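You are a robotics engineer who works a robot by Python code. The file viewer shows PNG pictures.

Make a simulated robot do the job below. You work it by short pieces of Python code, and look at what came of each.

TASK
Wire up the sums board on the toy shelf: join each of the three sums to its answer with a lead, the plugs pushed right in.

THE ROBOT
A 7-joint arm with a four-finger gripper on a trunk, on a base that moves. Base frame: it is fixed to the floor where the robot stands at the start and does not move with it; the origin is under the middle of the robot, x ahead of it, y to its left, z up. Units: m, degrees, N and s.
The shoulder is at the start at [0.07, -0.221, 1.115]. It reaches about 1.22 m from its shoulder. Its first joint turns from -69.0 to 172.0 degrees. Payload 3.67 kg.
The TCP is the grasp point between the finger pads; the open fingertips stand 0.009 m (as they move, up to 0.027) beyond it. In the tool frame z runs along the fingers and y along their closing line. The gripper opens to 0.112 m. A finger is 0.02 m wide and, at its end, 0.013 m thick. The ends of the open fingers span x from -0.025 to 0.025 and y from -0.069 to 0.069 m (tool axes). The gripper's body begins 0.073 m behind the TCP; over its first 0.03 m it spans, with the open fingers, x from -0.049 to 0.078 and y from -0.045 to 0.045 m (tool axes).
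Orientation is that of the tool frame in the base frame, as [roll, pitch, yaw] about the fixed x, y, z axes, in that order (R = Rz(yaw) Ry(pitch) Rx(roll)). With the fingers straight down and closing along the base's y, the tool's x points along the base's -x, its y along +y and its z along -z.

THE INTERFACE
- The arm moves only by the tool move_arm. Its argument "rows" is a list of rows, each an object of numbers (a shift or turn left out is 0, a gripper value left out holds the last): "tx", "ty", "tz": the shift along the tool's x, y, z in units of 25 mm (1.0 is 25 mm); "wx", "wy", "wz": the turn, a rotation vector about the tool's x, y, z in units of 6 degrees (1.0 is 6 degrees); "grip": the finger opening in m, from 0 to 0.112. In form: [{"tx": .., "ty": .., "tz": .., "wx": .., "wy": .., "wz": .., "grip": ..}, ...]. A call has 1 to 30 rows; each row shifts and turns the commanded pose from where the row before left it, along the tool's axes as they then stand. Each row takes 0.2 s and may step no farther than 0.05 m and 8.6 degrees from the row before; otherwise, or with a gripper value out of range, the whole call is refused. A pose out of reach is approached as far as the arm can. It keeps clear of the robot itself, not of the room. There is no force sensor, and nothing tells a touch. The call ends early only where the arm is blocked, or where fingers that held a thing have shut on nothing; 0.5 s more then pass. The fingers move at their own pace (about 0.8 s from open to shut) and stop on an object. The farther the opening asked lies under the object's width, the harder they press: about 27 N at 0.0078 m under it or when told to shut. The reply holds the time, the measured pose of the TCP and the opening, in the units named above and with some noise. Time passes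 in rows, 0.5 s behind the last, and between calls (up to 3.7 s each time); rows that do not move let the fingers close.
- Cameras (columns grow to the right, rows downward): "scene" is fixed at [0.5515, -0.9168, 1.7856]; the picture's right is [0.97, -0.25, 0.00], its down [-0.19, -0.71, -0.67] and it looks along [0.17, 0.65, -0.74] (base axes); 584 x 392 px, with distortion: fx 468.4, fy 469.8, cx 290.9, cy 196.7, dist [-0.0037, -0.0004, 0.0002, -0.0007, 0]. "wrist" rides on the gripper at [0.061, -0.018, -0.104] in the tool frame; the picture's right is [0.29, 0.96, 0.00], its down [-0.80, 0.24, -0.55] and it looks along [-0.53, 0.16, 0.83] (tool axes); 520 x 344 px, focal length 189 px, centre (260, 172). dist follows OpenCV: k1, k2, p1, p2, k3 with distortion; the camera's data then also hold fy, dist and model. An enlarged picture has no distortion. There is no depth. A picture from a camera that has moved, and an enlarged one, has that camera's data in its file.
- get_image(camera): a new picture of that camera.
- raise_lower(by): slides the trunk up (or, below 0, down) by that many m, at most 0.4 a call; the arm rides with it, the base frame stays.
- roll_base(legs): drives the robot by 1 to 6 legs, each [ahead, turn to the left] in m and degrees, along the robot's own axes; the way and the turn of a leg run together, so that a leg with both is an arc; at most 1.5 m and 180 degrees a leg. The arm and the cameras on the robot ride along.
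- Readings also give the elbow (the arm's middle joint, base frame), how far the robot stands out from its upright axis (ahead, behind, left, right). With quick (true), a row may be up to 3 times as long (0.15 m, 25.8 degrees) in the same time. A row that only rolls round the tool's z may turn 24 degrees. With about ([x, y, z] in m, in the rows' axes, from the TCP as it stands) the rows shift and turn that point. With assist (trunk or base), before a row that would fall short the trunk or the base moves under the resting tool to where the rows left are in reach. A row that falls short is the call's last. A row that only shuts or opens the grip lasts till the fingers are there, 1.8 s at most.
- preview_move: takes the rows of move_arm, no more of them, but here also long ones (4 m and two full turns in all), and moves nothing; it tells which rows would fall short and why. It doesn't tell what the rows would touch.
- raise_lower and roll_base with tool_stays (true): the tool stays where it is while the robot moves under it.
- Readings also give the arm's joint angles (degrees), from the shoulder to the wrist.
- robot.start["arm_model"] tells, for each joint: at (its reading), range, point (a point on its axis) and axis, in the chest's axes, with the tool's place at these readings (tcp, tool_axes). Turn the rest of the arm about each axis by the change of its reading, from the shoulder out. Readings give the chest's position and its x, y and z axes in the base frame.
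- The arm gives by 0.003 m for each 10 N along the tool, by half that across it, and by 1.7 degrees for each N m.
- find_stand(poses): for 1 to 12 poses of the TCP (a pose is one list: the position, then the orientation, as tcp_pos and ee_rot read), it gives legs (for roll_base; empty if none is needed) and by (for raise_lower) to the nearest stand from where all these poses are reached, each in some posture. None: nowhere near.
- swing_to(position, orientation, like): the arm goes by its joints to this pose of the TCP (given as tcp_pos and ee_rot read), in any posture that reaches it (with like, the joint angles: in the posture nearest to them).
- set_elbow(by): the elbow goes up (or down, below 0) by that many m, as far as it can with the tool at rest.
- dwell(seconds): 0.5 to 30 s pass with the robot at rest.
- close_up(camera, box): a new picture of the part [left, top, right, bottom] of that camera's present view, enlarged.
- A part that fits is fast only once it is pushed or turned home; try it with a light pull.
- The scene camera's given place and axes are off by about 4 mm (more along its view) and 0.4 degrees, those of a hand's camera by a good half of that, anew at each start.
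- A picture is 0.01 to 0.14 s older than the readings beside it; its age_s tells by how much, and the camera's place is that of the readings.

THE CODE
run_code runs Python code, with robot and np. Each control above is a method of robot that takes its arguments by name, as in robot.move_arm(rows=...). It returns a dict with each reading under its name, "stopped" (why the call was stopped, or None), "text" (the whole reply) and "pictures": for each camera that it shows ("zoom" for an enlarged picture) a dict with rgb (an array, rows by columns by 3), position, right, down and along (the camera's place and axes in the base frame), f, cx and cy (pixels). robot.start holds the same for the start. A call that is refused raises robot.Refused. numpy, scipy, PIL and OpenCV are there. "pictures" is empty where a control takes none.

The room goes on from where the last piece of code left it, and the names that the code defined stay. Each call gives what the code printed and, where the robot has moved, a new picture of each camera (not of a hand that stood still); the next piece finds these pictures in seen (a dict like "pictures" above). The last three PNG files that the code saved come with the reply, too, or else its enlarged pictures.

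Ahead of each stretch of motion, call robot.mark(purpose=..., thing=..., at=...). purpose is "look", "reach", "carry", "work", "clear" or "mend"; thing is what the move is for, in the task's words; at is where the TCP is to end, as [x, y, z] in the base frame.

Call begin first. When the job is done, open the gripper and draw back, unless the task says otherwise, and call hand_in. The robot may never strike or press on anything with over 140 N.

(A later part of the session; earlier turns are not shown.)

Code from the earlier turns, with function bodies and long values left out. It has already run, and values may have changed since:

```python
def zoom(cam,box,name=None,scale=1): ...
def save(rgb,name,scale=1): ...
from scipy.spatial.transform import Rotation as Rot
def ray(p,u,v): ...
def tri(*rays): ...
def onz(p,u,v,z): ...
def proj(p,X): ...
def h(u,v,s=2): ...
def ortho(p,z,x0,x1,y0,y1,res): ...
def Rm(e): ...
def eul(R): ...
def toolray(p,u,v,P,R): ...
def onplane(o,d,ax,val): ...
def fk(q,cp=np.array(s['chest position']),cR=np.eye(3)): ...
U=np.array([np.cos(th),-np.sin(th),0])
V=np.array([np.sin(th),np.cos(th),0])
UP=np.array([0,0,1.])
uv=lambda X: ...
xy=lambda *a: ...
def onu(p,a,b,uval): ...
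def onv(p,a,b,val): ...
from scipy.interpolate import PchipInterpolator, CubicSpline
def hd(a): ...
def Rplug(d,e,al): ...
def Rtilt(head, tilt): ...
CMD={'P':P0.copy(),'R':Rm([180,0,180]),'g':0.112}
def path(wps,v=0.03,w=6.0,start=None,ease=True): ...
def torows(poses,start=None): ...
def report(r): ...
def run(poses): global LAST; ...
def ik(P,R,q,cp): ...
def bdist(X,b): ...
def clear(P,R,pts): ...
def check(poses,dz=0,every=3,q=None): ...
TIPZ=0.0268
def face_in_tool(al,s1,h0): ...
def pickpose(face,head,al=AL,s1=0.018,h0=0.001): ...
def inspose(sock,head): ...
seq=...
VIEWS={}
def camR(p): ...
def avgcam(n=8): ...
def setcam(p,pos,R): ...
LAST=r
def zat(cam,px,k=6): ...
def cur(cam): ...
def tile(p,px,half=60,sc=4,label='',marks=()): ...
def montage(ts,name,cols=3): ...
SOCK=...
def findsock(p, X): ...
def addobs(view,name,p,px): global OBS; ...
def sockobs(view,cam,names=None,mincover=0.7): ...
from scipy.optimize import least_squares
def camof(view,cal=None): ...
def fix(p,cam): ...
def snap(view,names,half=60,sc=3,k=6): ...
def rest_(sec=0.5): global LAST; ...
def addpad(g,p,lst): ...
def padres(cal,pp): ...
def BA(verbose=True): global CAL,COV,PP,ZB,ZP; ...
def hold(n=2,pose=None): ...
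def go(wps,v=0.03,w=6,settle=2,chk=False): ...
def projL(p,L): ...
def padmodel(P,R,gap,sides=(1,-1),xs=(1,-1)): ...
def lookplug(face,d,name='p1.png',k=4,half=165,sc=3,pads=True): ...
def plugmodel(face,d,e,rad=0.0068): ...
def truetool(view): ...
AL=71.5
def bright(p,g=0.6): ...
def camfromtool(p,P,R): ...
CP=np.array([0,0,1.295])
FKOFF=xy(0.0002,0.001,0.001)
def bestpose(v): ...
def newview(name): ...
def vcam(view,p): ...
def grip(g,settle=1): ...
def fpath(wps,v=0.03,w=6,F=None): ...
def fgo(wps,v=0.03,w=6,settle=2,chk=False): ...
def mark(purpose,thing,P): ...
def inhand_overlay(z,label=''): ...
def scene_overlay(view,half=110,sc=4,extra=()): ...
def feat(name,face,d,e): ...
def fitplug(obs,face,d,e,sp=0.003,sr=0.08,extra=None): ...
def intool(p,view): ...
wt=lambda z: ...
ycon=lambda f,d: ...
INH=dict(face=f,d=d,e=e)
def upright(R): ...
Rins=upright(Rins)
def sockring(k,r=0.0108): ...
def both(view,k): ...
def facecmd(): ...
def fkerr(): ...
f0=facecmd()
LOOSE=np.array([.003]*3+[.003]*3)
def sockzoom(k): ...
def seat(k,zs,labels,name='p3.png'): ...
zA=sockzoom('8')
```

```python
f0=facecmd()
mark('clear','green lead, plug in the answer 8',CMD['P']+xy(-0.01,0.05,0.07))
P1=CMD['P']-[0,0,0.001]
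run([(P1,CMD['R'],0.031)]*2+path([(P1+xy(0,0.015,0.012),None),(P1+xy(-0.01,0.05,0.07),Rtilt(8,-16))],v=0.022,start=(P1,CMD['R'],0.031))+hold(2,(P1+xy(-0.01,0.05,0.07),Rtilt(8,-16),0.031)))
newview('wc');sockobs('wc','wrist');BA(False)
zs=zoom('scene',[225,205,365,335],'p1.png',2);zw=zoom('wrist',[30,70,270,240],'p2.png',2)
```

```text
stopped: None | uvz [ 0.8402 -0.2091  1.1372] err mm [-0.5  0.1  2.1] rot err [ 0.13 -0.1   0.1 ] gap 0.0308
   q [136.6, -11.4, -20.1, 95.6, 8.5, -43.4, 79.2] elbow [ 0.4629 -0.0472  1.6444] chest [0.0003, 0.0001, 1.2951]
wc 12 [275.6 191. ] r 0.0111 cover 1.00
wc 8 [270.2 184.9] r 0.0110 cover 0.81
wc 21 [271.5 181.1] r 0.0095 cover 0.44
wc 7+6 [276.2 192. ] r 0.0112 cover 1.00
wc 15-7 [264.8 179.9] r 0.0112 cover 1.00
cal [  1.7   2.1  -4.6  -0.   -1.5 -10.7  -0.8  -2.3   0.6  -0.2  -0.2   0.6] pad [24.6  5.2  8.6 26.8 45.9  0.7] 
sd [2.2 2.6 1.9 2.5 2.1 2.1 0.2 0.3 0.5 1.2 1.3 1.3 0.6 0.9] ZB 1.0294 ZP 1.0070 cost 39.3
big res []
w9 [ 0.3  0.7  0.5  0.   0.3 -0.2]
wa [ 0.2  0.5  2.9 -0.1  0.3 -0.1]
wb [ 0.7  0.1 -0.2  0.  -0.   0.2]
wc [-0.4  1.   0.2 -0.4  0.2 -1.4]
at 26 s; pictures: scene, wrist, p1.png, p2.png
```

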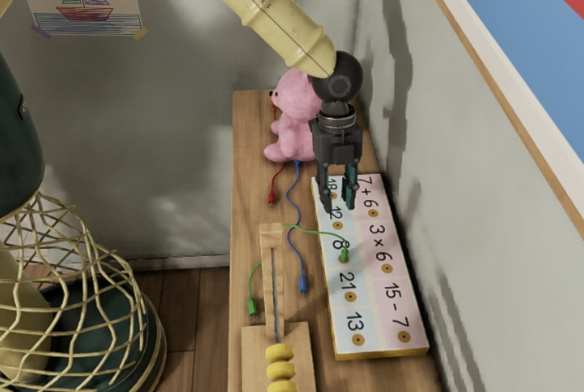

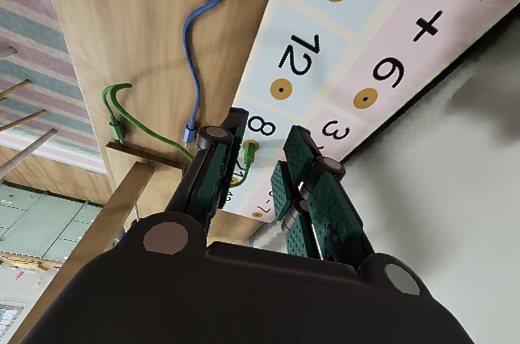

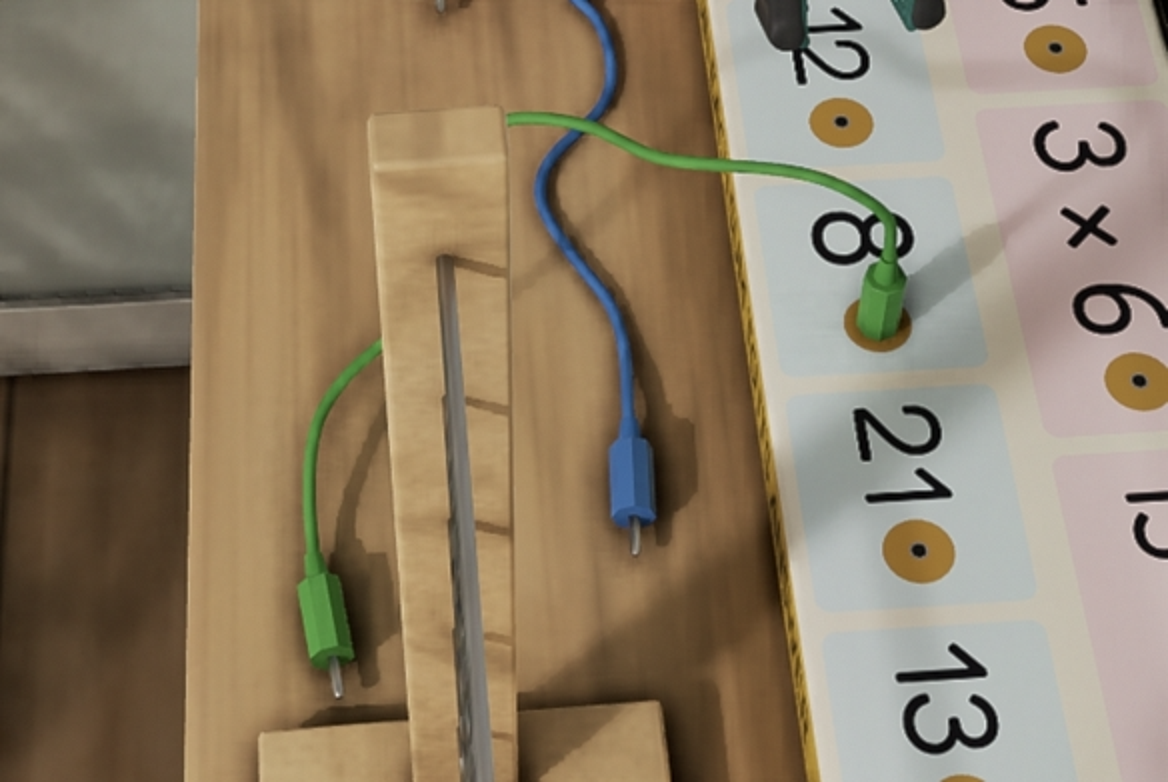

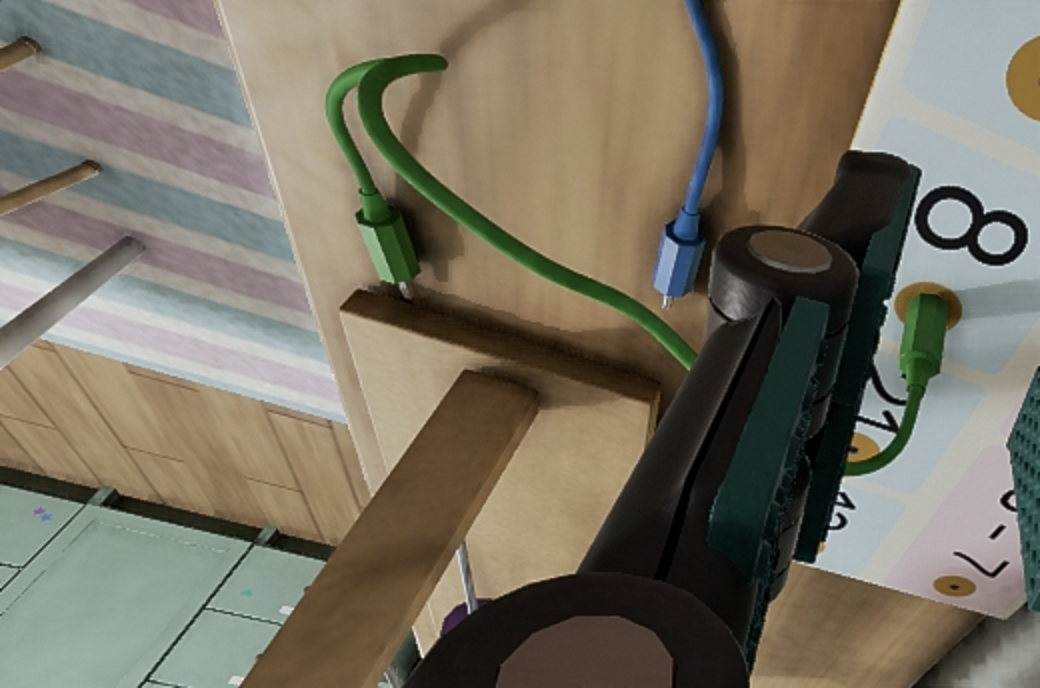

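```python
ps=fix(zs,'scene');pw=vcam('wc',zw);pb=vcam('wb',VIEWS['wb']['full'])
tip,e1=tri(ray(ps,*h(338,695)),ray(pw,*h(408,298)));boot,e2=tri(ray(ps,*h(314,553)),ray(pw,*h(368,193)))
print(uv(tip),uv(boot),e1,e2,np.linalg.norm(tip-boot))
def dirinfo(d): return 'heading %.1f pitch(down) %.1f'%(np.degrees(np.arctan2(-d@U,d@V))%360,np.degrees(np.arcsin(-d[2])))
dG=(tip-boot)/np.linalg.norm(tip-boot);print(dirinfo(dG));fG=tip-0.0138*dG
def projN(p,X):
    r=X-p['position'];zz=r@p['along'];return np.c_[p['cx']+p['f']*(r@p['right'])/zz,p['cy']+p.get('fy',p['f'])*(r@p['down'])/zz]
def fitcable(init,views,N=24):
    init=np.array(init);t=np.r_[0,np.cumsum(np.linalg.norm(np.diff(init,axis=0),axis=1))];X0=PchipInterpolator(t,init)(np.linspace(0,t[-1],N))
    def full(x): return np.vstack([X0[0],x.reshape(-1,3),X0[-1]])
    def res(x):
        X=full(x);r=[]
        for p,pts in views:
            q=projN(p,X);pts=np.array(pts,float);a=q[:-1];b=np.diff(q,axis=0)
            tt=np.clip(((pts[:,None]-a)*b).sum(-1)/((b*b).sum(-1)+1e-9),0,1);dd=np.linalg.norm(pts[:,None]-a-tt[...,None]*b,axis=-1).min(1)
            r+=list(dd/p['f']*np.linalg.norm(X.mean(0)-p['position'])/0.001)
        L=np.linalg.norm(np.diff(X,axis=0),axis=1)
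        return np.r_[r,(L-L.mean())/0.001,np.diff(X,2,axis=0).ravel()/0.006]
    so=least_squares(res,X0[1:-1].ravel(),x_scale=0.005,max_nfev=150);X=full(so.x)
    print('len',np.linalg.norm(np.diff(X,axis=0),axis=1).sum(),'cost',so.cost);return X
H=lambda L:[h(*a) for a in L]
CG=fitcable([boot,xy(.668,-.31,1.025),xy(.705,-.28,1.04),xy(.70,-.25,1.08),xy(.75,-.27,1.11),xy(.83,-.29,1.105),SOCK['8']+[0,0,0.0356]],
 [(ps,H([(310,470),(322,405),(350,368),(380,347),(510,120),(560,120),(600,130),(660,158),(740,166),(810,175),(870,200),(890,230)])),
  (pw,H([(348,150),(333,105),(350,75),(390,64),(443,63),(385,72),(368,105),(395,158),(460,212),(540,264),(620,300),(690,360),(850,470),(890,452),(912,415)])),
  (pb,[(62,120),(45,103),(47,88),(58,83),(30,79),(2,86),(2,145),(40,163),(80,171),(120,182),(160,210),(228,229),(242,218),(248,203)])])
print(uv(CG).round(3))
print('abacus base',[uv(tri(ray(ps,*h(*a)),ray(pw,*h(*b)))[0]) for a,b in [((259,734),(340,309)),((661,701),(655,403))]])
print('post',[uv(onz(pw,*h(*a),1.014)) for a in [(466,371),(537,392)]])
```

```text
[ 0.6739 -0.3958  1.0073] [ 0.6669 -0.347   1.0077] [0.0003 0.0003] [0.0002 0.0002] 0.04923803649278966
heading 188.2 pitch(down) 0.4
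len 0.3441262385916849 cost 45.98452173088924
[[ 0.667 -0.347  1.008]
 [ 0.667 -0.332  1.011]
 [ 0.667 -0.317  1.018]
 [ 0.671 -0.304  1.026]
 [ 0.682 -0.294  1.031]
 [ 0.694 -0.284  1.029]
 [ 0.704 -0.273  1.027]
 [ 0.702 -0.265  1.039]
 [ 0.706 -0.258  1.052]
 [ 0.705 -0.253  1.066]
 [ 0.706 -0.246  1.078]
 [ 0.716 -0.242  1.087]
 [ 0.73  -0.245  1.092]
 [ 0.743 -0.248  1.098]
 [ 0.756 -0.253  1.1  ]
 [ 0.769 -0.258  1.096]
 [ 0.782 -0.265  1.094]
 [ 0.795 -0.271  1.097]
 [ 0.807 -0.277  1.103]
 [ 0.821 -0.282  1.106]
 [ 0.835 -0.285  1.102]
 [ 0.846 -0.288  1.094]
 [ 0.851 -0.288  1.08 ]
 [ 0.851 -0.286  1.065]]
abacus base [array([ 0.6507, -0.4096,  1.0121]), array([ 0.7704, -0.4058,  1.0118])]
post [array([ 0.6966, -0.4217,  1.014 ]), array([ 0.7243, -0.4209,  1.014 ])]
at 26 s; pictures: none, as the robot has not moved
```

```python
ZS=1.0002;RP=0.0066
Pg,Rg=pickpose([fG[0],fG[1],ZP],188,AL,0.017,0.001)
pl=path([(xy(0.77,-0.215,1.185),Rtilt(75,5)),(xy(0.69,-0.25,1.17),Rtilt(145,40)),(xy(0.66,-0.30,1.115),Rtilt(182,66)),(Pg+xy(-0.002,0.012,0.03),Rg)],v=0.03,w=7.5)
check(pl,every=3);print(len(pl),robot.preview_move(rows=torows(pl[:30]))['text'])
# gripper as boxes in tool axes, for distances to leads
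def gboxes(g):
    return [([-.025,g/2,-.03],[.025,g/2+.016,.027]),([-.025,-g/2-.016,-.03],[.025,-g/2,.027]),([-.025,min(g/2,.012),-.075],[.025,max(.032,g/2+.016),-.03]),([-.025,-max(.032,g/2+.016),-.075],[.025,-min(g/2,.012),-.03]),
            ([-.032,-.04,-.14],[.032,.04,-.073]),([-.049,-.018,-.122],[-.03,.018,-.083]),([-.036,-.036,-.18],[.036,.036,-.14]),([.03,-.037,-.13],[.082,0,-.09]),([-.045,-.045,-.268],[.045,.045,-.18])]
def gdist(pose,X):
    P,R,g=pose;x=(np.atleast_2d(X)-P)@R
    D=np.array([np.linalg.norm(np.maximum(np.maximum(np.array(a)-x,x-np.array(b)),0),axis=1)+np.minimum(np.maximum(np.array(a)-x,x-np.array(b)).max(1),0) for a,b in gboxes(max(g,0.0143))])
    return round(float(D.min()),3)
print([gdist(p,CG) for p in pl],gdist((Pg,Rg,.031),CG))
```

```text
0 [ 0.837 -0.209  1.139] [138. -10. -19.  96.   7. -43.  76.] el [ 0.46 -0.06  1.65] {'abacus': 0.197, 'wall': 0.104} 
3 [ 0.815 -0.21   1.162] [143.  -2. -13.  99.   1. -43.  58.] el [ 0.44 -0.13  1.69] {'abacus': 0.186, 'wall': 0.126} 
6 [ 0.792 -0.212  1.179] [147.   7.  -8. 101.  -6. -46.  40.] el [ 0.43 -0.21  1.71] {'abacus': 0.169, 'wall': 0.139} 
9 [ 0.769 -0.215  1.185] [149.  14.  -3. 102. -12. -52.  23.] el [ 0.42 -0.28  1.71] {'abacus': 0.156, 'wall': 0.144} 
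12 [ 0.745 -0.221  1.184] [147.  15.   0. 100. -19. -63.  10.] el [ 0.43 -0.28  1.7 ] {'abacus': 0.154, 'wall': 0.133} 
15 [ 0.721 -0.231  1.18 ] [145.  14.   2. 101. -27. -71.  -3.] el [ 0.44 -0.27  1.69] {'abacus': 0.145, 'wall': 0.135} 
18 [ 0.698 -0.244  1.173] [144.  13.   4. 103. -36. -75. -16.] el [ 0.45 -0.25  1.68] {'abacus': 0.137, 'wall': 0.15} 
21 [ 0.679 -0.26   1.162] [143.   8.   4. 109. -48. -75. -23.] el [ 0.46 -0.21  1.68] {'abacus': 0.121, 'wall': 0.19} 
24 [ 0.663 -0.285  1.133] [140.   0.   1. 117. -64. -70. -22.] el [ 0.47 -0.14  1.67] {'abacus': 0.098, 'wall': 0.252} 
27 [ 0.663 -0.326  1.078] [132.  -5.  -5. 121. -80. -65. -13.] el [ 0.5  -0.09  1.61] {'abacus': 0.057, 'wall': 0.284} 
28 [ 0.665 -0.336  1.064] [130.  -6.  -6. 121. -83. -64. -10.] el [ 0.52 -0.08  1.6 ] {'abacus': 0.047, 'wall': 0.284} 
29 every row is in reach
[0.036, 0.038, 0.041, 0.046, 0.05, 0.054, 0.058, 0.059, 0.06, 0.059, 0.059, 0.057, 0.055, 0.052, 0.05, 0.048, 0.047, 0.046, 0.046, 0.047, 0.05, 0.051, 0.051, 0.049, 0.044, 0.037, 0.028, 0.012, 0.011] -0.006
at 26 s; pictures: scene, wrist
```

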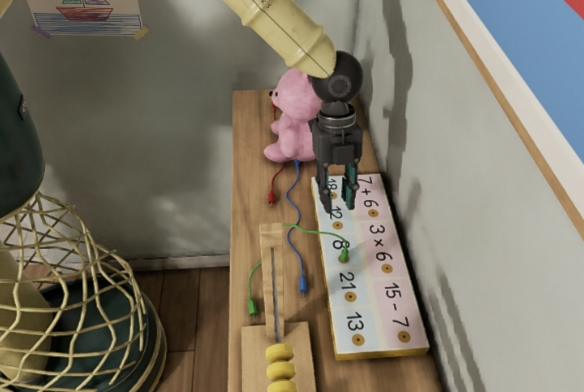

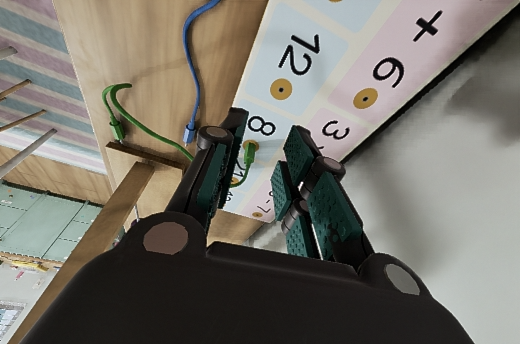

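```python
mark('reach','green lead, second plug',Pg)
run(pl+hold(1,pl[-1]));fkerr();newview('g1a')
EG=UP.copy()
def plugviews(view,f,d,e,k=5,half=150,ssc=4,shalf=75):
    p0=vcam(view,cur('wrist'));z=zat('wrist',proj(p0,f-0.011*d),k);VIEWS[view]['z']['w']=z;pw=bright(vcam(view,z))
    p0=fix(cur('scene'),'scene');z=zat('scene',proj(p0,f-0.011*d));VIEWS[view]['z']['s']=z;ps=bright(fix(z,'scene'),0.75)
    L=plugmodel(f,d,e,0.0067)
    for nm,p in(('wrist',pw),('scene',ps)): print(nm,{n:proj(p,feat(n,f,d,e)).round(1).tolist() for n in('tip','f0','f1','f7','boot')})
    montage([tile(pw,(260,172),half,2,'',projL(pw,L)),tile(pw,(260,172),half,2),tile(ps,(292,195),shalf,ssc,'',projL(ps,L)),tile(ps,(292,195),shalf,ssc)],'p1.png',2)
    return pw,ps
pw,ps=plugviews('g1a',fG,dG,EG)
```

```text
stopped: None | uvz [ 0.6661 -0.3357  1.0649] err mm [1.  0.3 1.3] rot err [ 0.21 -0.1   0.03] gap 0.0308
   q [130.0, -5.0, -5.7, 121.1, -83.0, -64.6, -10.4] elbow [ 0.5134 -0.0882  1.6023] chest [0.0001, 0.0001, 1.2947]
   fk-cmd mm [ 0.6 -0.9  1.5] [ 0.09 -0.08  0.04]
wrist {'tip': [277.0, 82.3], 'f0': [277.3, 109.8], 'f1': [298.5, 122.2], 'f7': [250.9, 110.1], 'boot': [245.1, 279.9]}
scene {'tip': [303.0, 267.3], 'f0': [294.8, 215.4], 'f1': [279.0, 221.6], 'f7': [311.3, 215.7], 'boot': [278.7, 125.2]}
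at 32 s; pictures: scene, wrist, p1.png
```

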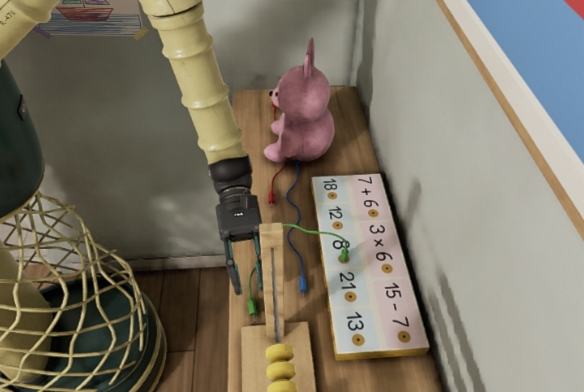

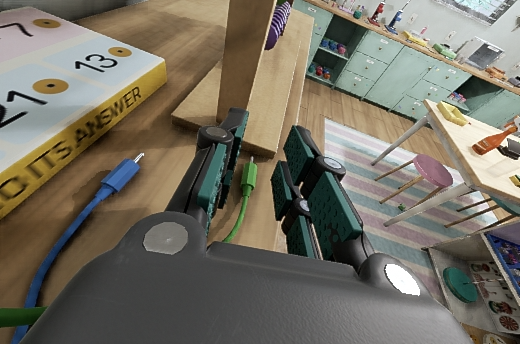

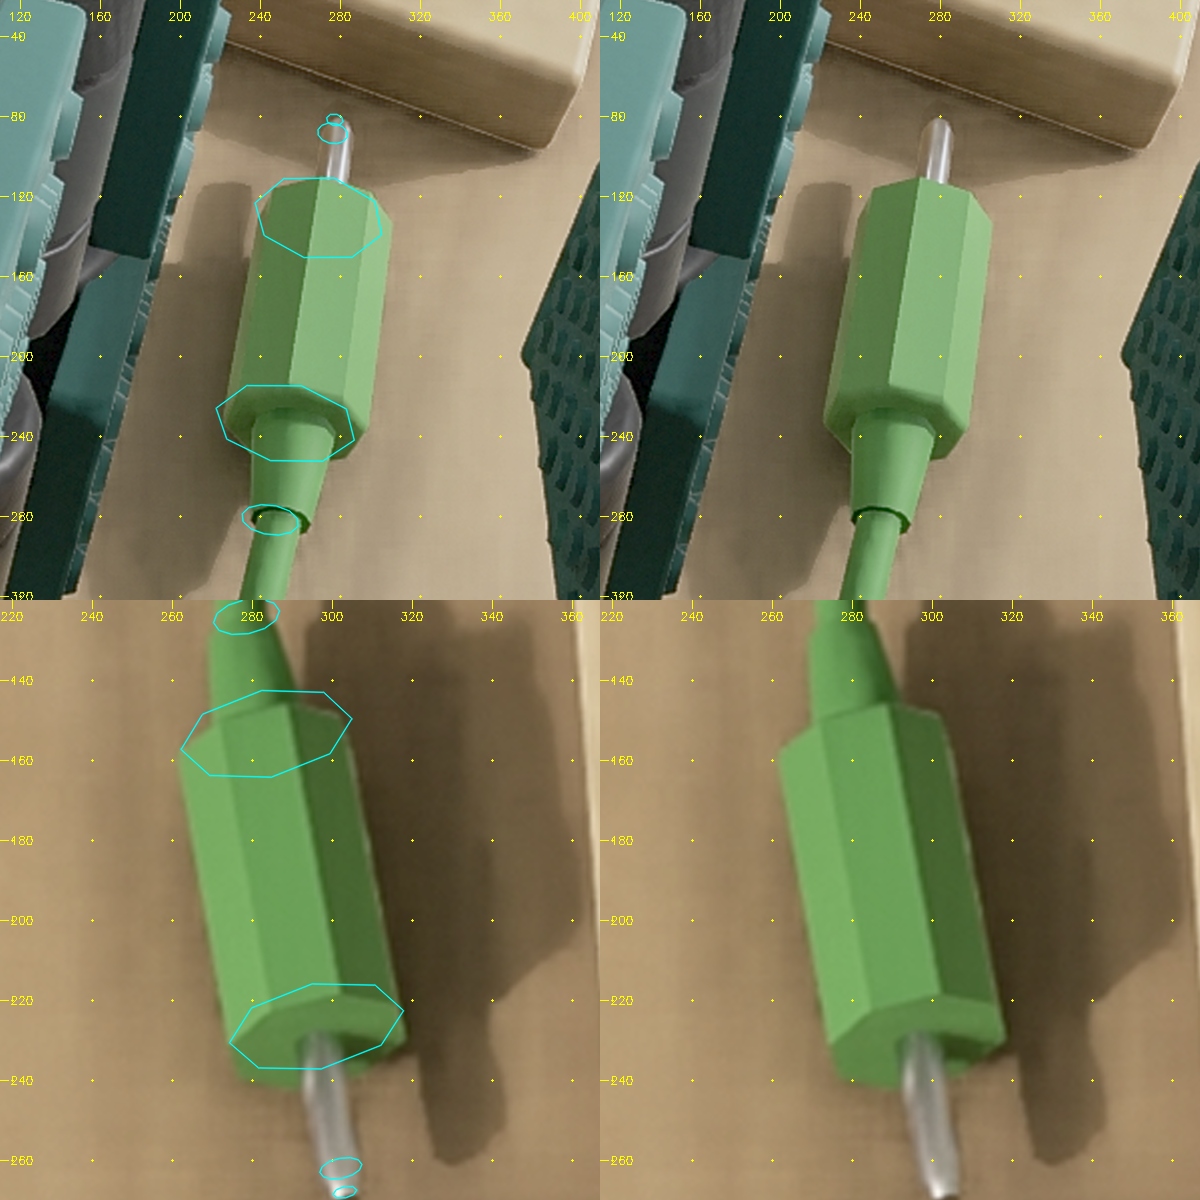

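```python
sockobs('g1a','wrist',['21','13','15-7']);BA(False)
DIM=dict(pin=0.013,boot=0.0362,rad=0.0066)
def feat(name,face,d,e):
    e=e-d*(e@d);e=e/np.linalg.norm(e);y=np.cross(d,e)
    if name=='tip': return face+DIM['pin']*d
    if name=='boot': return face-DIM['boot']*d
    if name=='face': return face
    if name=='mid': return face-0.0128*d
    k=int(name[1:]);a=k*np.pi/4
    return face-(0 if name[0]=='f' else 0.025)*d+DIM['rad']*(np.cos(a)*e+np.sin(a)*y)
pw=vcam('g1a',VIEWS['g1a']['z']['w']);ps=fix(VIEWS['g1a']['z']['s'],'scene')
ob=[(pw,n,px,1.2) for n,px in dict(tip=(279.5,83.5),f0=(269.5,111),f1=(295,117.5),f2=(306,133),f7=(246,117),boot=(250.5,282)).items()]+[(ps,n,px,1.0) for n,px in dict(tip=(303,268),f0=(302,218),f1=(285,220.5),f2=(274,230),f7=(315.5,222),boot=(277.5,126),face=(296.5,231)).items()]
def res(x):
    DIM.update(pin=x[6],boot=x[7],rad=x[8]);R=Rot.from_rotvec(x[3:6]).as_matrix()
    return np.concatenate([(proj(p,feat(n,fG+x[:3],R@dG,R@EG))-px)/sg for p,n,px,sg in ob])
so=least_squares(res,np.r_[np.zeros(6),.013,.0362,.0066],x_scale=[.001]*3+[.02]*3+[.001]*3);res(so.x);print(DIM,so.fun.round(1))
def plugmodel(face,d,e,rad=None):
    rad=DIM['rad'];d=np.array(d)/np.linalg.norm(d);e=e-d*(e@d);e=e/np.linalg.norm(e);y=np.cross(d,e)
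    def ring(sx,r,n=8): return np.array([face-sx*d+r*(np.cos(a)*e+np.sin(a)*y) for a in np.linspace(0,2*np.pi,n+1)])
    return [ring(0,rad),ring(0.025,rad),ring(DIM['boot'],0.0026,12),ring(-DIM['pin']+0.002,0.0016,12),ring(-DIM['pin'],0.0009,8)]
fG,dG,EG=fitplug(ob,fG,dG,EG,sr=0.5);print(uv(fG),dirinfo(dG))
Pt,Rt=truetool('g1a');print('true-cmd',uv(Pt-CMD['P']))
```

```text
g1a 21 [260.2 193.5] r 0.0107 cover 1.00
g1a 13 [257.9 185.6] r 0.0107 cover 1.00
g1a 15-7 [263.4 139.6] r 0.0109 cover 1.00
cal [ 0.8  2.2 -5.7 -0.1 -0.8 -9.8 -0.7 -2.3  0.4  0.2 -1.2  1. ] pad [24.7  5.3  8.7 26.9 46.   0.8] 
sd [2.  2.7 1.8 2.5 2.  1.9 0.2 0.3 0.5 1.1 1.1 1.2 0.5 0.9] ZB 1.0291 ZP 1.0069 cost 41.3
big res []
w9 [ 0.2  0.5  0.3 -0.   0.3 -0.3]
wa [ 0.1  0.4  2.7 -0.1  0.3 -0.2]
wb [ 0.6 -0.1 -0.4  0.  -0.   0.1]
wc [-0.4  0.9  0.1 -0.3  0.1 -1.4]
{'pin': np.float64(0.013435064727979422), 'boot': np.float64(0.036171558817014435), 'rad': np.float64(0.0068895903933190675)} [ 1.   1.4  0.4 -0.6 -0.1 -0.1  0.6  0.2  1.1 -0.4  0.4  0.7  0.6  1.1  0.9 -0.3  0.8  0.9  1.  -0.1  0.7 -1.   0.5  0.8 -0.  -1.5]
res [ 1.   1.4  0.4 -0.6 -0.1 -0.1  0.6  0.2  1.1 -0.4  0.4  0.7  0.6  1.1  0.9 -0.3  0.8  0.9  1.  -0.1  0.7 -1.   0.5  0.8 -0.  -1.5] sd [0.0001 0.0001 0.0002 0.0091 0.0221 0.005 ]
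[ 0.6715 -0.3829  1.0066] heading 188.5 pitch(down) 0.4
true-cmd [ 0.0007 -0.0002  0.0009]
at 32 s; pictures: 203_zoom.png, 204_zoom.png, 205_zoom.png
```

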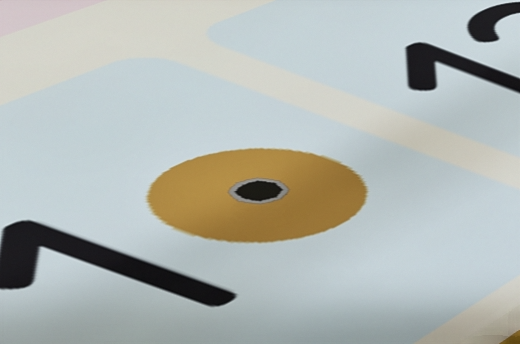

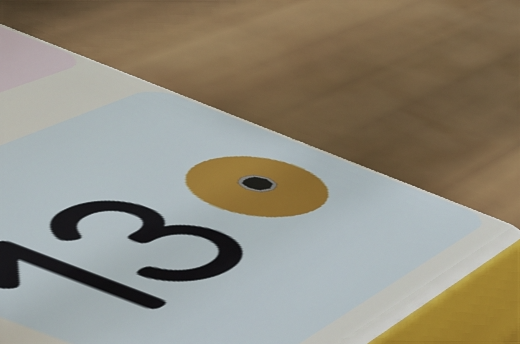

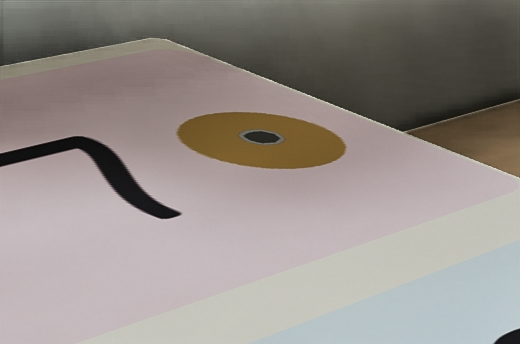

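```python
DIM.update(pin=0.0135,boot=0.036,rad=0.0068)
ZCORNER=1.0014
def pickat(f,head,al=AL,s1=0.0172,zc=ZCORNER):
    R=Rtilt(head,al);c=np.array(f)-s1*hd(head);c[2]=zc
    return c-R@np.array([-0.025,0,TIPZ]),R
Pg,Rg=pickat(fG-xy(0.0005,0,0),188.5)
go([(Pg+xy(0,0.001,0.008),Rg),(Pg,Rg)],v=0.01);fkerr();newview('g1b');sockobs('g1b','wrist',['21','13','15-7']);VIEWS['g1b']['sg']=np.array([.001]*3+[.002]*3);BA(False)
pw,ps=plugviews('g1b',fG,dG,EG)
```

```text
stopped: None | uvz [ 0.6664 -0.348   1.0346] err mm [0.5 0.6 1. ] rot err [ 0.1 -0.2  0. ] gap 0.0308
   q [126.5, -4.4, -6.7, 120.3, -85.4, -63.8, -7.4] elbow [ 0.5353 -0.0908  1.5782] chest [-0.0003, -0.0002, 1.2944]
   fk-cmd mm [-0.5  0.3  1.5] [ 0.12 -0.03 -0.  ]
g1b 21 [ 47.3 177.8] r 0.0109 cover 0.64
g1b 13 [253.  124.4] r 0.0109 cover 1.00
cal [  1.    2.2  -5.4  -0.1  -1.  -10.   -0.7  -2.3   0.4   0.1  -1.1   0.9] pad [24.7  5.3  8.7 26.9 46.   0.8] 
sd [2.  2.6 1.8 2.5 2.  1.9 0.2 0.3 0.5 1.  1.1 1.2 0.5 0.9] ZB 1.0292 ZP 1.0069 cost 41.6
big res []
w9 [ 0.2  0.5  0.4 -0.   0.3 -0.3]
wa [ 0.1  0.4  2.7 -0.1  0.3 -0.1]
wb [ 0.6 -0.  -0.4  0.  -0.   0.1]
wc [-0.4  0.9  0.2 -0.3  0.1 -1.4]
wrist {'tip': [276.8, 70.6], 'f0': [265.2, 95.7], 'f1': [294.5, 104.7], 'f7': [238.1, 103.7], 'boot': [242.6, 298.1]}
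scene {'tip': [303.1, 265.4], 'f0': [302.4, 214.6], 'f1': [285.7, 218.2], 'f7': [315.3, 217.8], 'boot': [278.0, 125.2]}
at 34 s; pictures: scene, wrist, p1.png
```

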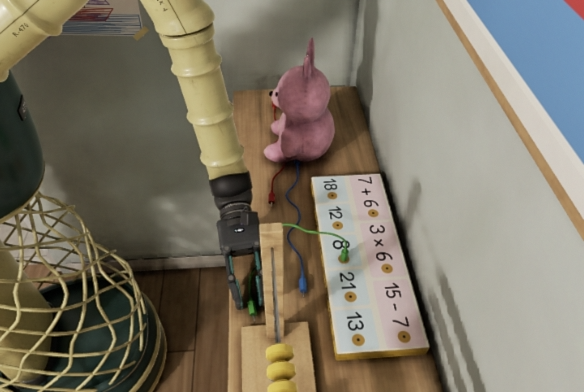

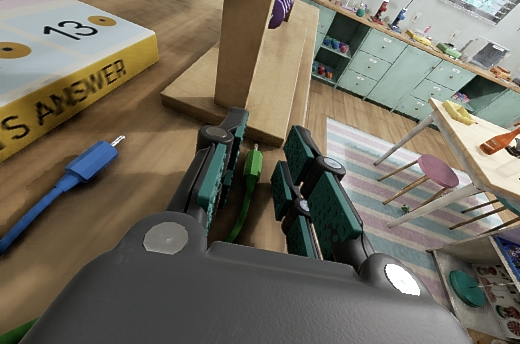

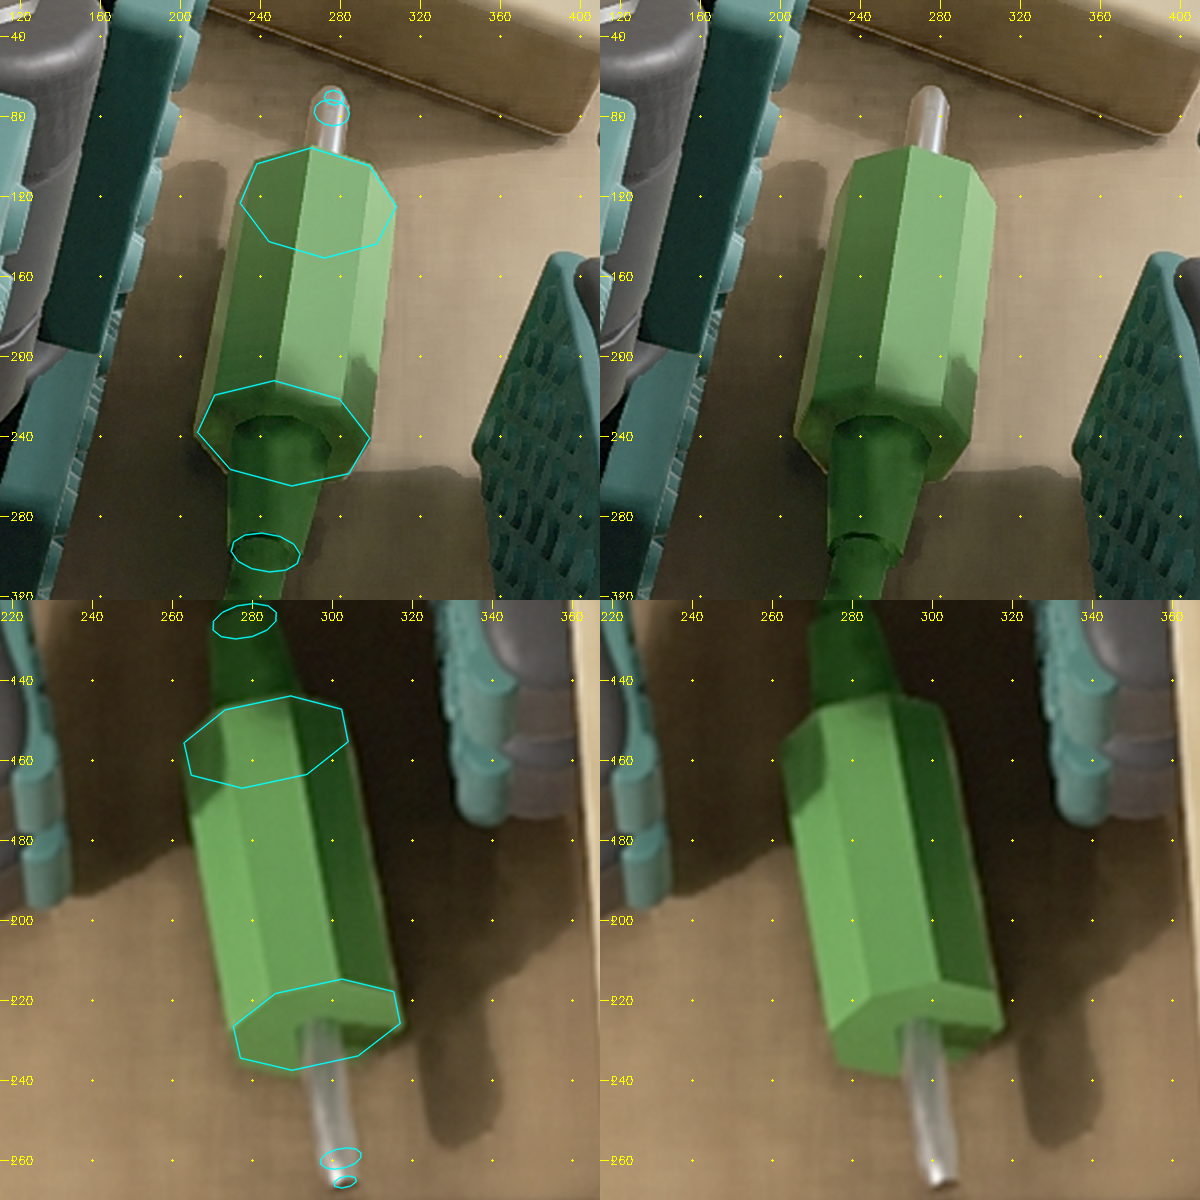

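```python
Pt,Rt=truetool('g1b');INH=dict(face=Rt.T@(fG-Pt),d=Rt.T@dG,e=Rt.T@EG);print(INH)
grip(0.005,2);newview('g1c');sockobs('g1c','wrist',['21','13','15-7']);VIEWS['g1c']['sg']=np.array([.001]*3+[.002]*3);BA(False)
pw,ps=plugviews('g1c',fG,dG,EG)
```

```text
{'face': array([-0.0147, -0.0012,  0.0417]), 'd': array([0.3116, 0.0008, 0.9502]), 'e': array([ 0.8921, -0.3376, -0.3004])}
stopped: None | uvz [ 0.6667 -0.3482  1.0343] err mm [0.8 0.5 0.7] rot err [-0.  -0.2 -0. ] gap 0.014
   q [126.4, -4.3, -6.7, 120.2, -85.4, -63.7, -7.4] elbow [ 0.5335 -0.0928  1.5732] chest [-0.0003, -0.0002, 1.2944]
g1c 21 [ 46.5 178.3] r 0.0109 cover 0.64
g1c 13 [256.2 123.1] r 0.0109 cover 1.00
cal [  1.1   2.2  -5.3  -0.   -1.1 -10.   -0.7  -2.3   0.5   0.1  -1.    0.9] pad [24.7  5.3  8.7 26.8 46.   0.8] 
sd [2.  2.6 1.7 2.5 2.  1.9 0.2 0.3 0.5 1.  1.1 1.2 0.5 0.9] ZB 1.0292 ZP 1.0069 cost 41.7
big res []
w9 [ 0.2  0.5  0.4 -0.   0.3 -0.3]
wa [ 0.1  0.4  2.8 -0.1  0.3 -0.1]
wb [ 0.6 -0.  -0.4  0.  -0.   0.1]
wc [-0.4  0.9  0.2 -0.3  0.1 -1.4]
wrist {'tip': [274.4, 70.4], 'f0': [263.0, 95.6], 'f1': [292.4, 104.7], 'f7': [235.9, 103.7], 'boot': [240.7, 298.6]}
scene {'tip': [303.0, 265.5], 'f0': [302.3, 214.7], 'f1': [285.6, 218.3], 'f7': [315.2, 217.9], 'boot': [277.9, 125.3]}
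at 35 s; pictures: scene, wrist, p1.png
```

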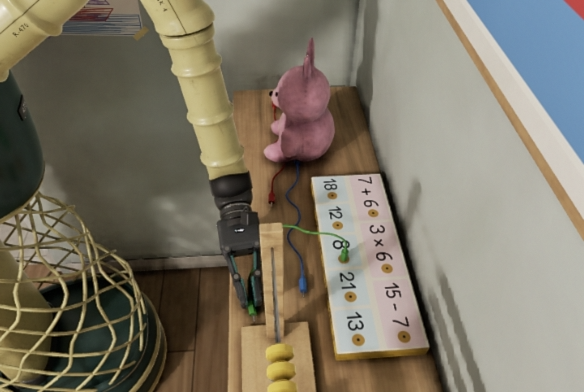

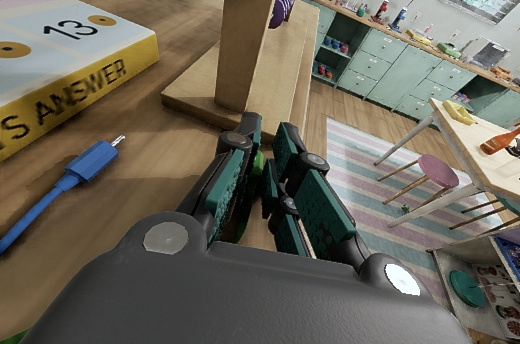

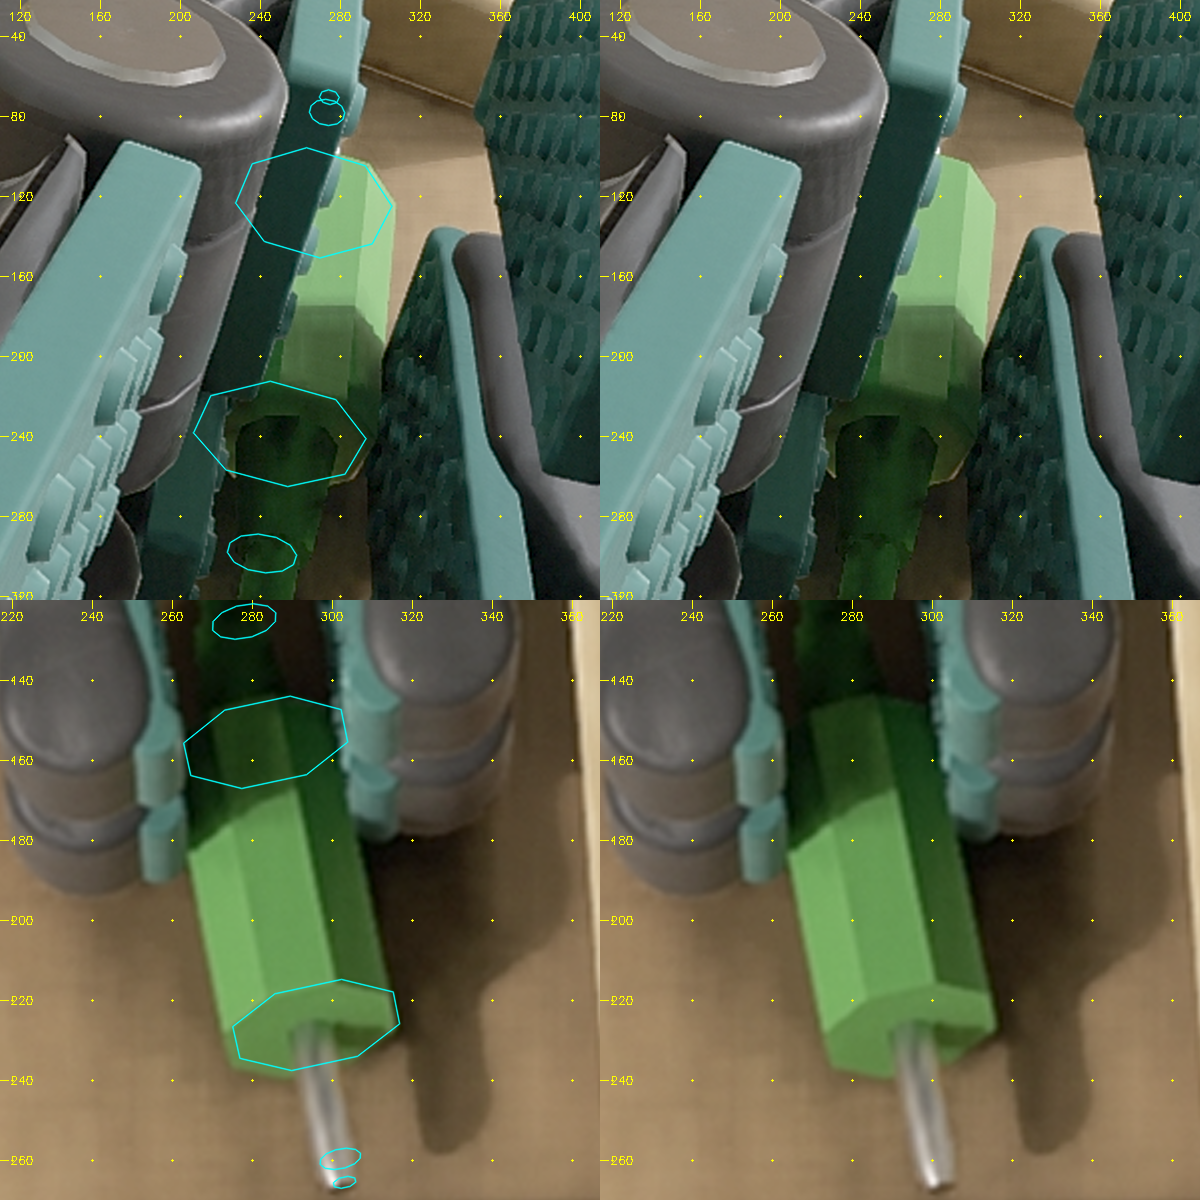

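```python
def fitinhand(view,w,sc=None,sp=0.001,sr=0.04,wkey='w',skey='s'):
    global INH
    ob=[(wt(VIEWS[view]['z'][wkey]),n,px,2 if n=='boot' else 1.2) for n,px in w.items()]
    if sc: ob+=[(intool(VIEWS[view]['z'][skey],view),n,px,2.0) for n,px in sc.items()]
    f,d,e=fitplug(ob,INH['face'],INH['d'],INH['e'],sp,sr,ycon);INH=dict(face=f,d=d,e=e);print(INH)
fitinhand('g1c',dict(f1=(294,103.5),f2=(307.5,124),boot=(245,299)),dict(tip=(301,266),f0=(300.5,215.5),f1=(284,218.5),f2=(273,227.5),f7=(314,219.5)))
Rins=upright(Rtilt(162,AL-90))
f0=facecmd()
pl=fpath([(f0+xy(0.002,0.004,0.02),Rtilt(188,AL-6)),(xy(0.72,-0.355,1.065),Rtilt(184,30)),(xy(0.82,-0.385,1.085),Rtilt(176,2)),(SOCK['15-7']+xy(-0.035,0.018,0.05),Rins)],v=0.025)
check(pl,every=2);print(robot.preview_move(rows=torows(pl))['text'])
check(pl+[(SOCK['15-7']-Rins@INH['face'],Rins,0)],every=100)
```

```text
res [ 0.3  0.4  0.5 -0.1  0.  -0.   0.6  0.1  0.4  0.   0.3  0.3  0.5 -0.   0.1 -0.4] sd [0.0003 0.0002 0.0003 0.0144 0.0171 0.0272]
{'face': array([-0.0144, -0.0004,  0.0417]), 'd': array([ 0.3182, -0.0075,  0.948 ]), 'e': array([ 0.8847, -0.3499, -0.308 ])}
0 [ 0.667 -0.348  1.047] [129.  -3.  -6. 121. -85. -62. -10.] el [ 0.52 -0.11  1.59] {'abacus': 0.035, 'wall': 0.282} 
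2 [ 0.676 -0.345  1.076] [137.   4.  -5. 121. -82. -57. -18.] el [ 0.49 -0.17  1.65] {'abacus': 0.036, 'wall': 0.268} 
4 [ 0.692 -0.343  1.093] [143.  11.  -3. 119. -77. -54. -28.] el [ 0.46 -0.24  1.68] {'abacus': 0.038, 'wall': 0.249} 
6 [ 0.713 -0.345  1.106] [146.  20.  -1. 116. -70. -52. -39.] el [ 0.44 -0.32  1.68] {'abacus': 0.036, 'wall': 0.224} 
8 [ 0.744 -0.358  1.117] [148.  29.   1. 110. -63. -53. -49.] el [ 0.42 -0.4   1.66] {'abacus': 0.02, 'wall': 0.192} 
10 [ 0.79  -0.381  1.126] [147.  38.   4. 100. -56. -56. -59.] el [ 0.42 -0.47  1.62] {'abacus': 0.029, 'wall': 0.143} 
12 [ 0.831 -0.406  1.126] [144.  45.   9.  91. -48. -59. -66.] el [ 0.42 -0.52  1.57] {'abacus': 0.022, 'wall': 0.104} 
14 [ 0.865 -0.436  1.121] [140.  51.  13.  84. -42. -59. -69.] el [ 0.42 -0.55  1.53] {'abacus': 0.016, 'wall': 0.077} 
16 [ 0.889 -0.462  1.114] [136.  54.  16.  77. -36. -60. -71.] el [ 0.42 -0.57  1.49] {'abacus': 0.003, 'wall': 0.057} 
every row is in reach
0 [ 0.667 -0.348  1.047] [129.  -3.  -6. 121. -85. -62. -10.] el [ 0.52 -0.11  1.59] {'abacus': 0.035, 'wall': 0.282} 
17 [ 0.924 -0.48   1.064] [126.  53.  21.  69. -33. -60. -77.] el [ 0.46 -0.56  1.46] {'abacus': -0.029, 'wall': 0.022}
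at 35 s; pictures: scene, wrist
```

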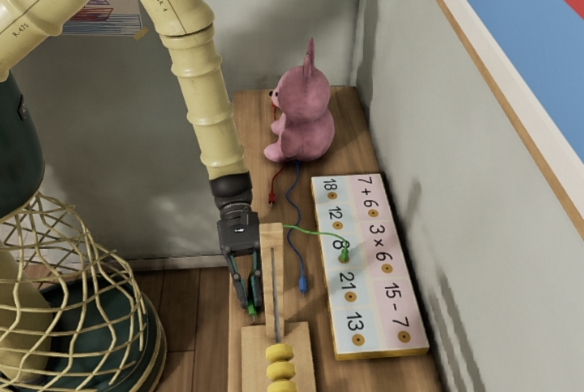

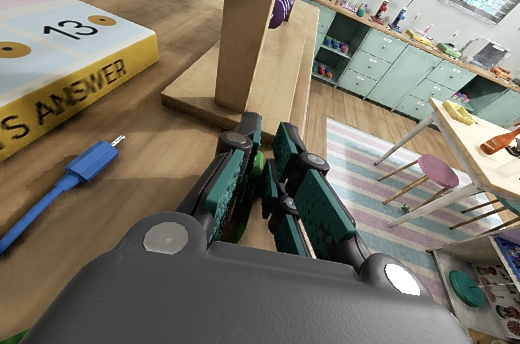

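```python
def simall(dx,dz,segs,q=None):
    q=np.array(LAST['joint angles']) if q is None else q
    for t in np.linspace(0,1,10): q,pts,e=ik(CMD['P'],CMD['R'],q,CP+t*np.array([dx,0,dz]))
    cp=CP+[dx,0,dz];st=(CMD['P'],CMD['R'],0.1);print('dx',dx,'dz',dz,q.round(),uv(pts[3]).round(2))
    for nm,sg in segs:
        ps_=sg if isinstance(sg,list) else path([sg],start=st);mc=9
        for P2,R2,g in ps_:
            q,pts,e=ik(P2,R2,q,cp);mc=min(mc,clear(P2,R2,pts)['abacus'])
        st=ps_[-1];print('  ',nm,q.round(0),uv(pts[3]).round(2),clear(P2,R2,pts),'min',mc,round(e,4))
segs=[('15-7',pl+[(SOCK['15-7']-Rins@INH['face'],Rins,0)]),('ear',(xy(.80,.06,1.27),Rtilt(170,0))),seq[4],seq[5],seq[6],('3x6',inspose(SOCK['3x6'],150)),seq[8],seq[9],seq[10],('13',inspose(SOCK['13'],195))]
for dx,dz in[(0.12,0),(0.18,0),(0.18,0.06)]: simall(dx,dz,segs)
print(LAST['stands out'],LAST['robot x, y, heading'])
```

```text
dx 0.12 dz 0 [127.  -6.  -8. 135. -92. -62.   8.] [ 0.65 -0.06  1.58]
   15-7 [147.  61.   4.  88. -41. -54. -72.] [ 0.48 -0.6   1.49] {'abacus': -0.017, 'wall': 0.022} min -0.017 0.0001
   ear [152.  13.  28. 107. -29. -56. -32.] [ 0.51 -0.24  1.73] {'abacus': 0.378, 'wall': 0.133} min -0.01 0.0
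   R2 [100.  38.  57. 118.  81.  -7.   3.] [ 0.7  -0.4   1.35] {'abacus': -0.037, 'wall': 0.196} min -0.037 0.0
   18 [138. -23. -13. 109.   9. -37.  97.] [0.53 0.07 1.63] {'abacus': 0.306, 'wall': 0.085} min -0.002 0.0006
   R1 [129. -15.  15. 114. -56. -78. -10.] [0.61 0.03 1.58] {'abacus': 0.302, 'wall': 0.218} min 0.298 0.0001
   3x6 [144.  56.  11. 101. -51. -43. -40.] [ 0.5  -0.57  1.51] {'abacus': -0.01, 'wall': 0.032} min -0.01 0.0
   B2 [120.  52.  28. 117.  37. -29.  41.] [ 0.6  -0.52  1.44] {'abacus': -0.041, 'wall': 0.15} min -0.043 0.0
   7+6 [136. -16. -16. 107.   8. -25.  64.] [0.57 0.02 1.63] {'abacus': 0.284, 'wall': 0.037} min -0.035 0.0
   B1 [126. -17. -14. 119. -64. -52. -17.] [0.62 0.04 1.56] {'abacus': 0.078, 'wall': 0.168} min 0.078 0.0002
   13 [ 152.   61.   -2.   92.  -41.  -62. -103.] [ 0.46 -0.6   1.5 ] {'abacus': -0.024, 'wall': 0.053} min -0.024 0.0
dx 0.18 dz 0 [126.  -6.  -8. 142. -96. -62.  17.] [ 0.71 -0.04  1.57]
   15-7 [159.  63.  -8.  96. -44. -52. -71.] [ 0.48 -0.61  1.5 ] {'abacus': -0.011, 'wall': 0.022} min -0.011 0.0001
   ear [158.  13.  27. 115. -27. -53. -31.] [ 0.52 -0.23  1.75] {'abacus': 0.388, 'wall': 0.133} min -0.004 0.0
   R2 [ 72.  47.  87. 126.  68.  16.   3.] [ 0.71 -0.45  1.18] {'abacus': -0.073, 'wall': 0.196} min -0.073 0.0
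   18 [109.  47.  65. 117.  92.  95. -13.] [ 0.71 -0.46  1.4 ] {'abacus': 0.002, 'wall': 0.085} min -0.073 0.0
   R1 [ 110.   18.   45.  122.  105.  115. -166.] [ 0.78 -0.22  1.44] {'abacus': 0.164, 'wall': 0.129} min -0.016 0.0002
   3x6 [  95.   83.   82.  109.   97.   70. -172.] [ 0.48 -0.66  1.3 ] {'abacus': -0.06, 'wall': 0.032} min -0.06 0.1699
   B2 [ 51.  71. 112. 125. 128.  30. -63.] [ 0.53 -0.62  1.18] {'abacus': -0.033, 'wall': 0.15} min -0.063 0.0
   7+6 [ 86.  56.  93. 116.  71. 104. -52.] [ 0.67 -0.52  1.27] {'abacus': -0.071, 'wall': 0.037} min -0.071 0.0
   B1 [ 127.   26.   15.  127.   88.   96. -172.] [ 0.72 -0.32  1.55] {'abacus': 0.078, 'wall': 0.168} min -0.071 0.0489
   13 [ 170.   -2.  -67.  127.  104.  -28. -172.] [ 0.42 -0.67  1.34] {'abacus': 0.062, 'wall': 0.053} min -0.058 0.4764
dx 0.18 dz 0.06 [117.  -6.  -8. 138. -97. -63.  22.] [ 0.75 -0.04  1.56]
   15-7 [152.  65.  -4.  96. -46. -49. -71.] [ 0.5  -0.61  1.53] {'abacus': 0.0, 'wall': 0.022} min 0.0 0.0002
   ear [153.  13.  27. 118. -32. -47. -27.] [ 0.56 -0.23  1.79] {'abacus': 0.39, 'wall': 0.133} min 0.007 0.0
   R2 [ 73.  45.  80. 123.  59.   9.   8.] [ 0.71 -0.44  1.23] {'abacus': -0.073, 'wall': 0.196} min -0.073 0.0
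   18 [119.  38.  44. 117.  95.  77. -12.] [ 0.72 -0.4   1.54] {'abacus': 0.124, 'wall': 0.085} min -0.073 0.0
   R1 [ 103.   18.   45.  119.  101.  115. -164.] [ 0.8  -0.22  1.44] {'abacus': 0.17, 'wall': 0.115} min 0.108 0.0001
   3x6 [  99.   82.   71.  109.   96.   63. -172.] [ 0.49 -0.65  1.36] {'abacus': -0.06, 'wall': 0.032} min -0.06 0.1742
   B2 [ 52.  70. 104. 122. 134.  27. -74.] [ 0.54 -0.61  1.23] {'abacus': -0.032, 'wall': 0.15} min -0.063 0.0
   7+6 [ 89.  56.  82. 115.  70.  96. -50.] [ 0.68 -0.52  1.34] {'abacus': -0.055, 'wall': 0.037} min -0.067 0.0
   B1 [ 119.   27.   16.  124.   85.   96. -172.] [ 0.75 -0.32  1.55] {'abacus': 0.078, 'wall': 0.165} min -0.059 0.0306
   13 [ 123.   89.   47.   99.  108.   80. -172.] [ 0.42 -0.68  1.35] {'abacus': -0.058, 'wall': 0.053} min -0.058 0.5029
[0.65, 0.28, 0.3, 0.497] [0.0022, -0.0004, 0.1]
at 35 s; pictures: none, as the robot has not moved
```

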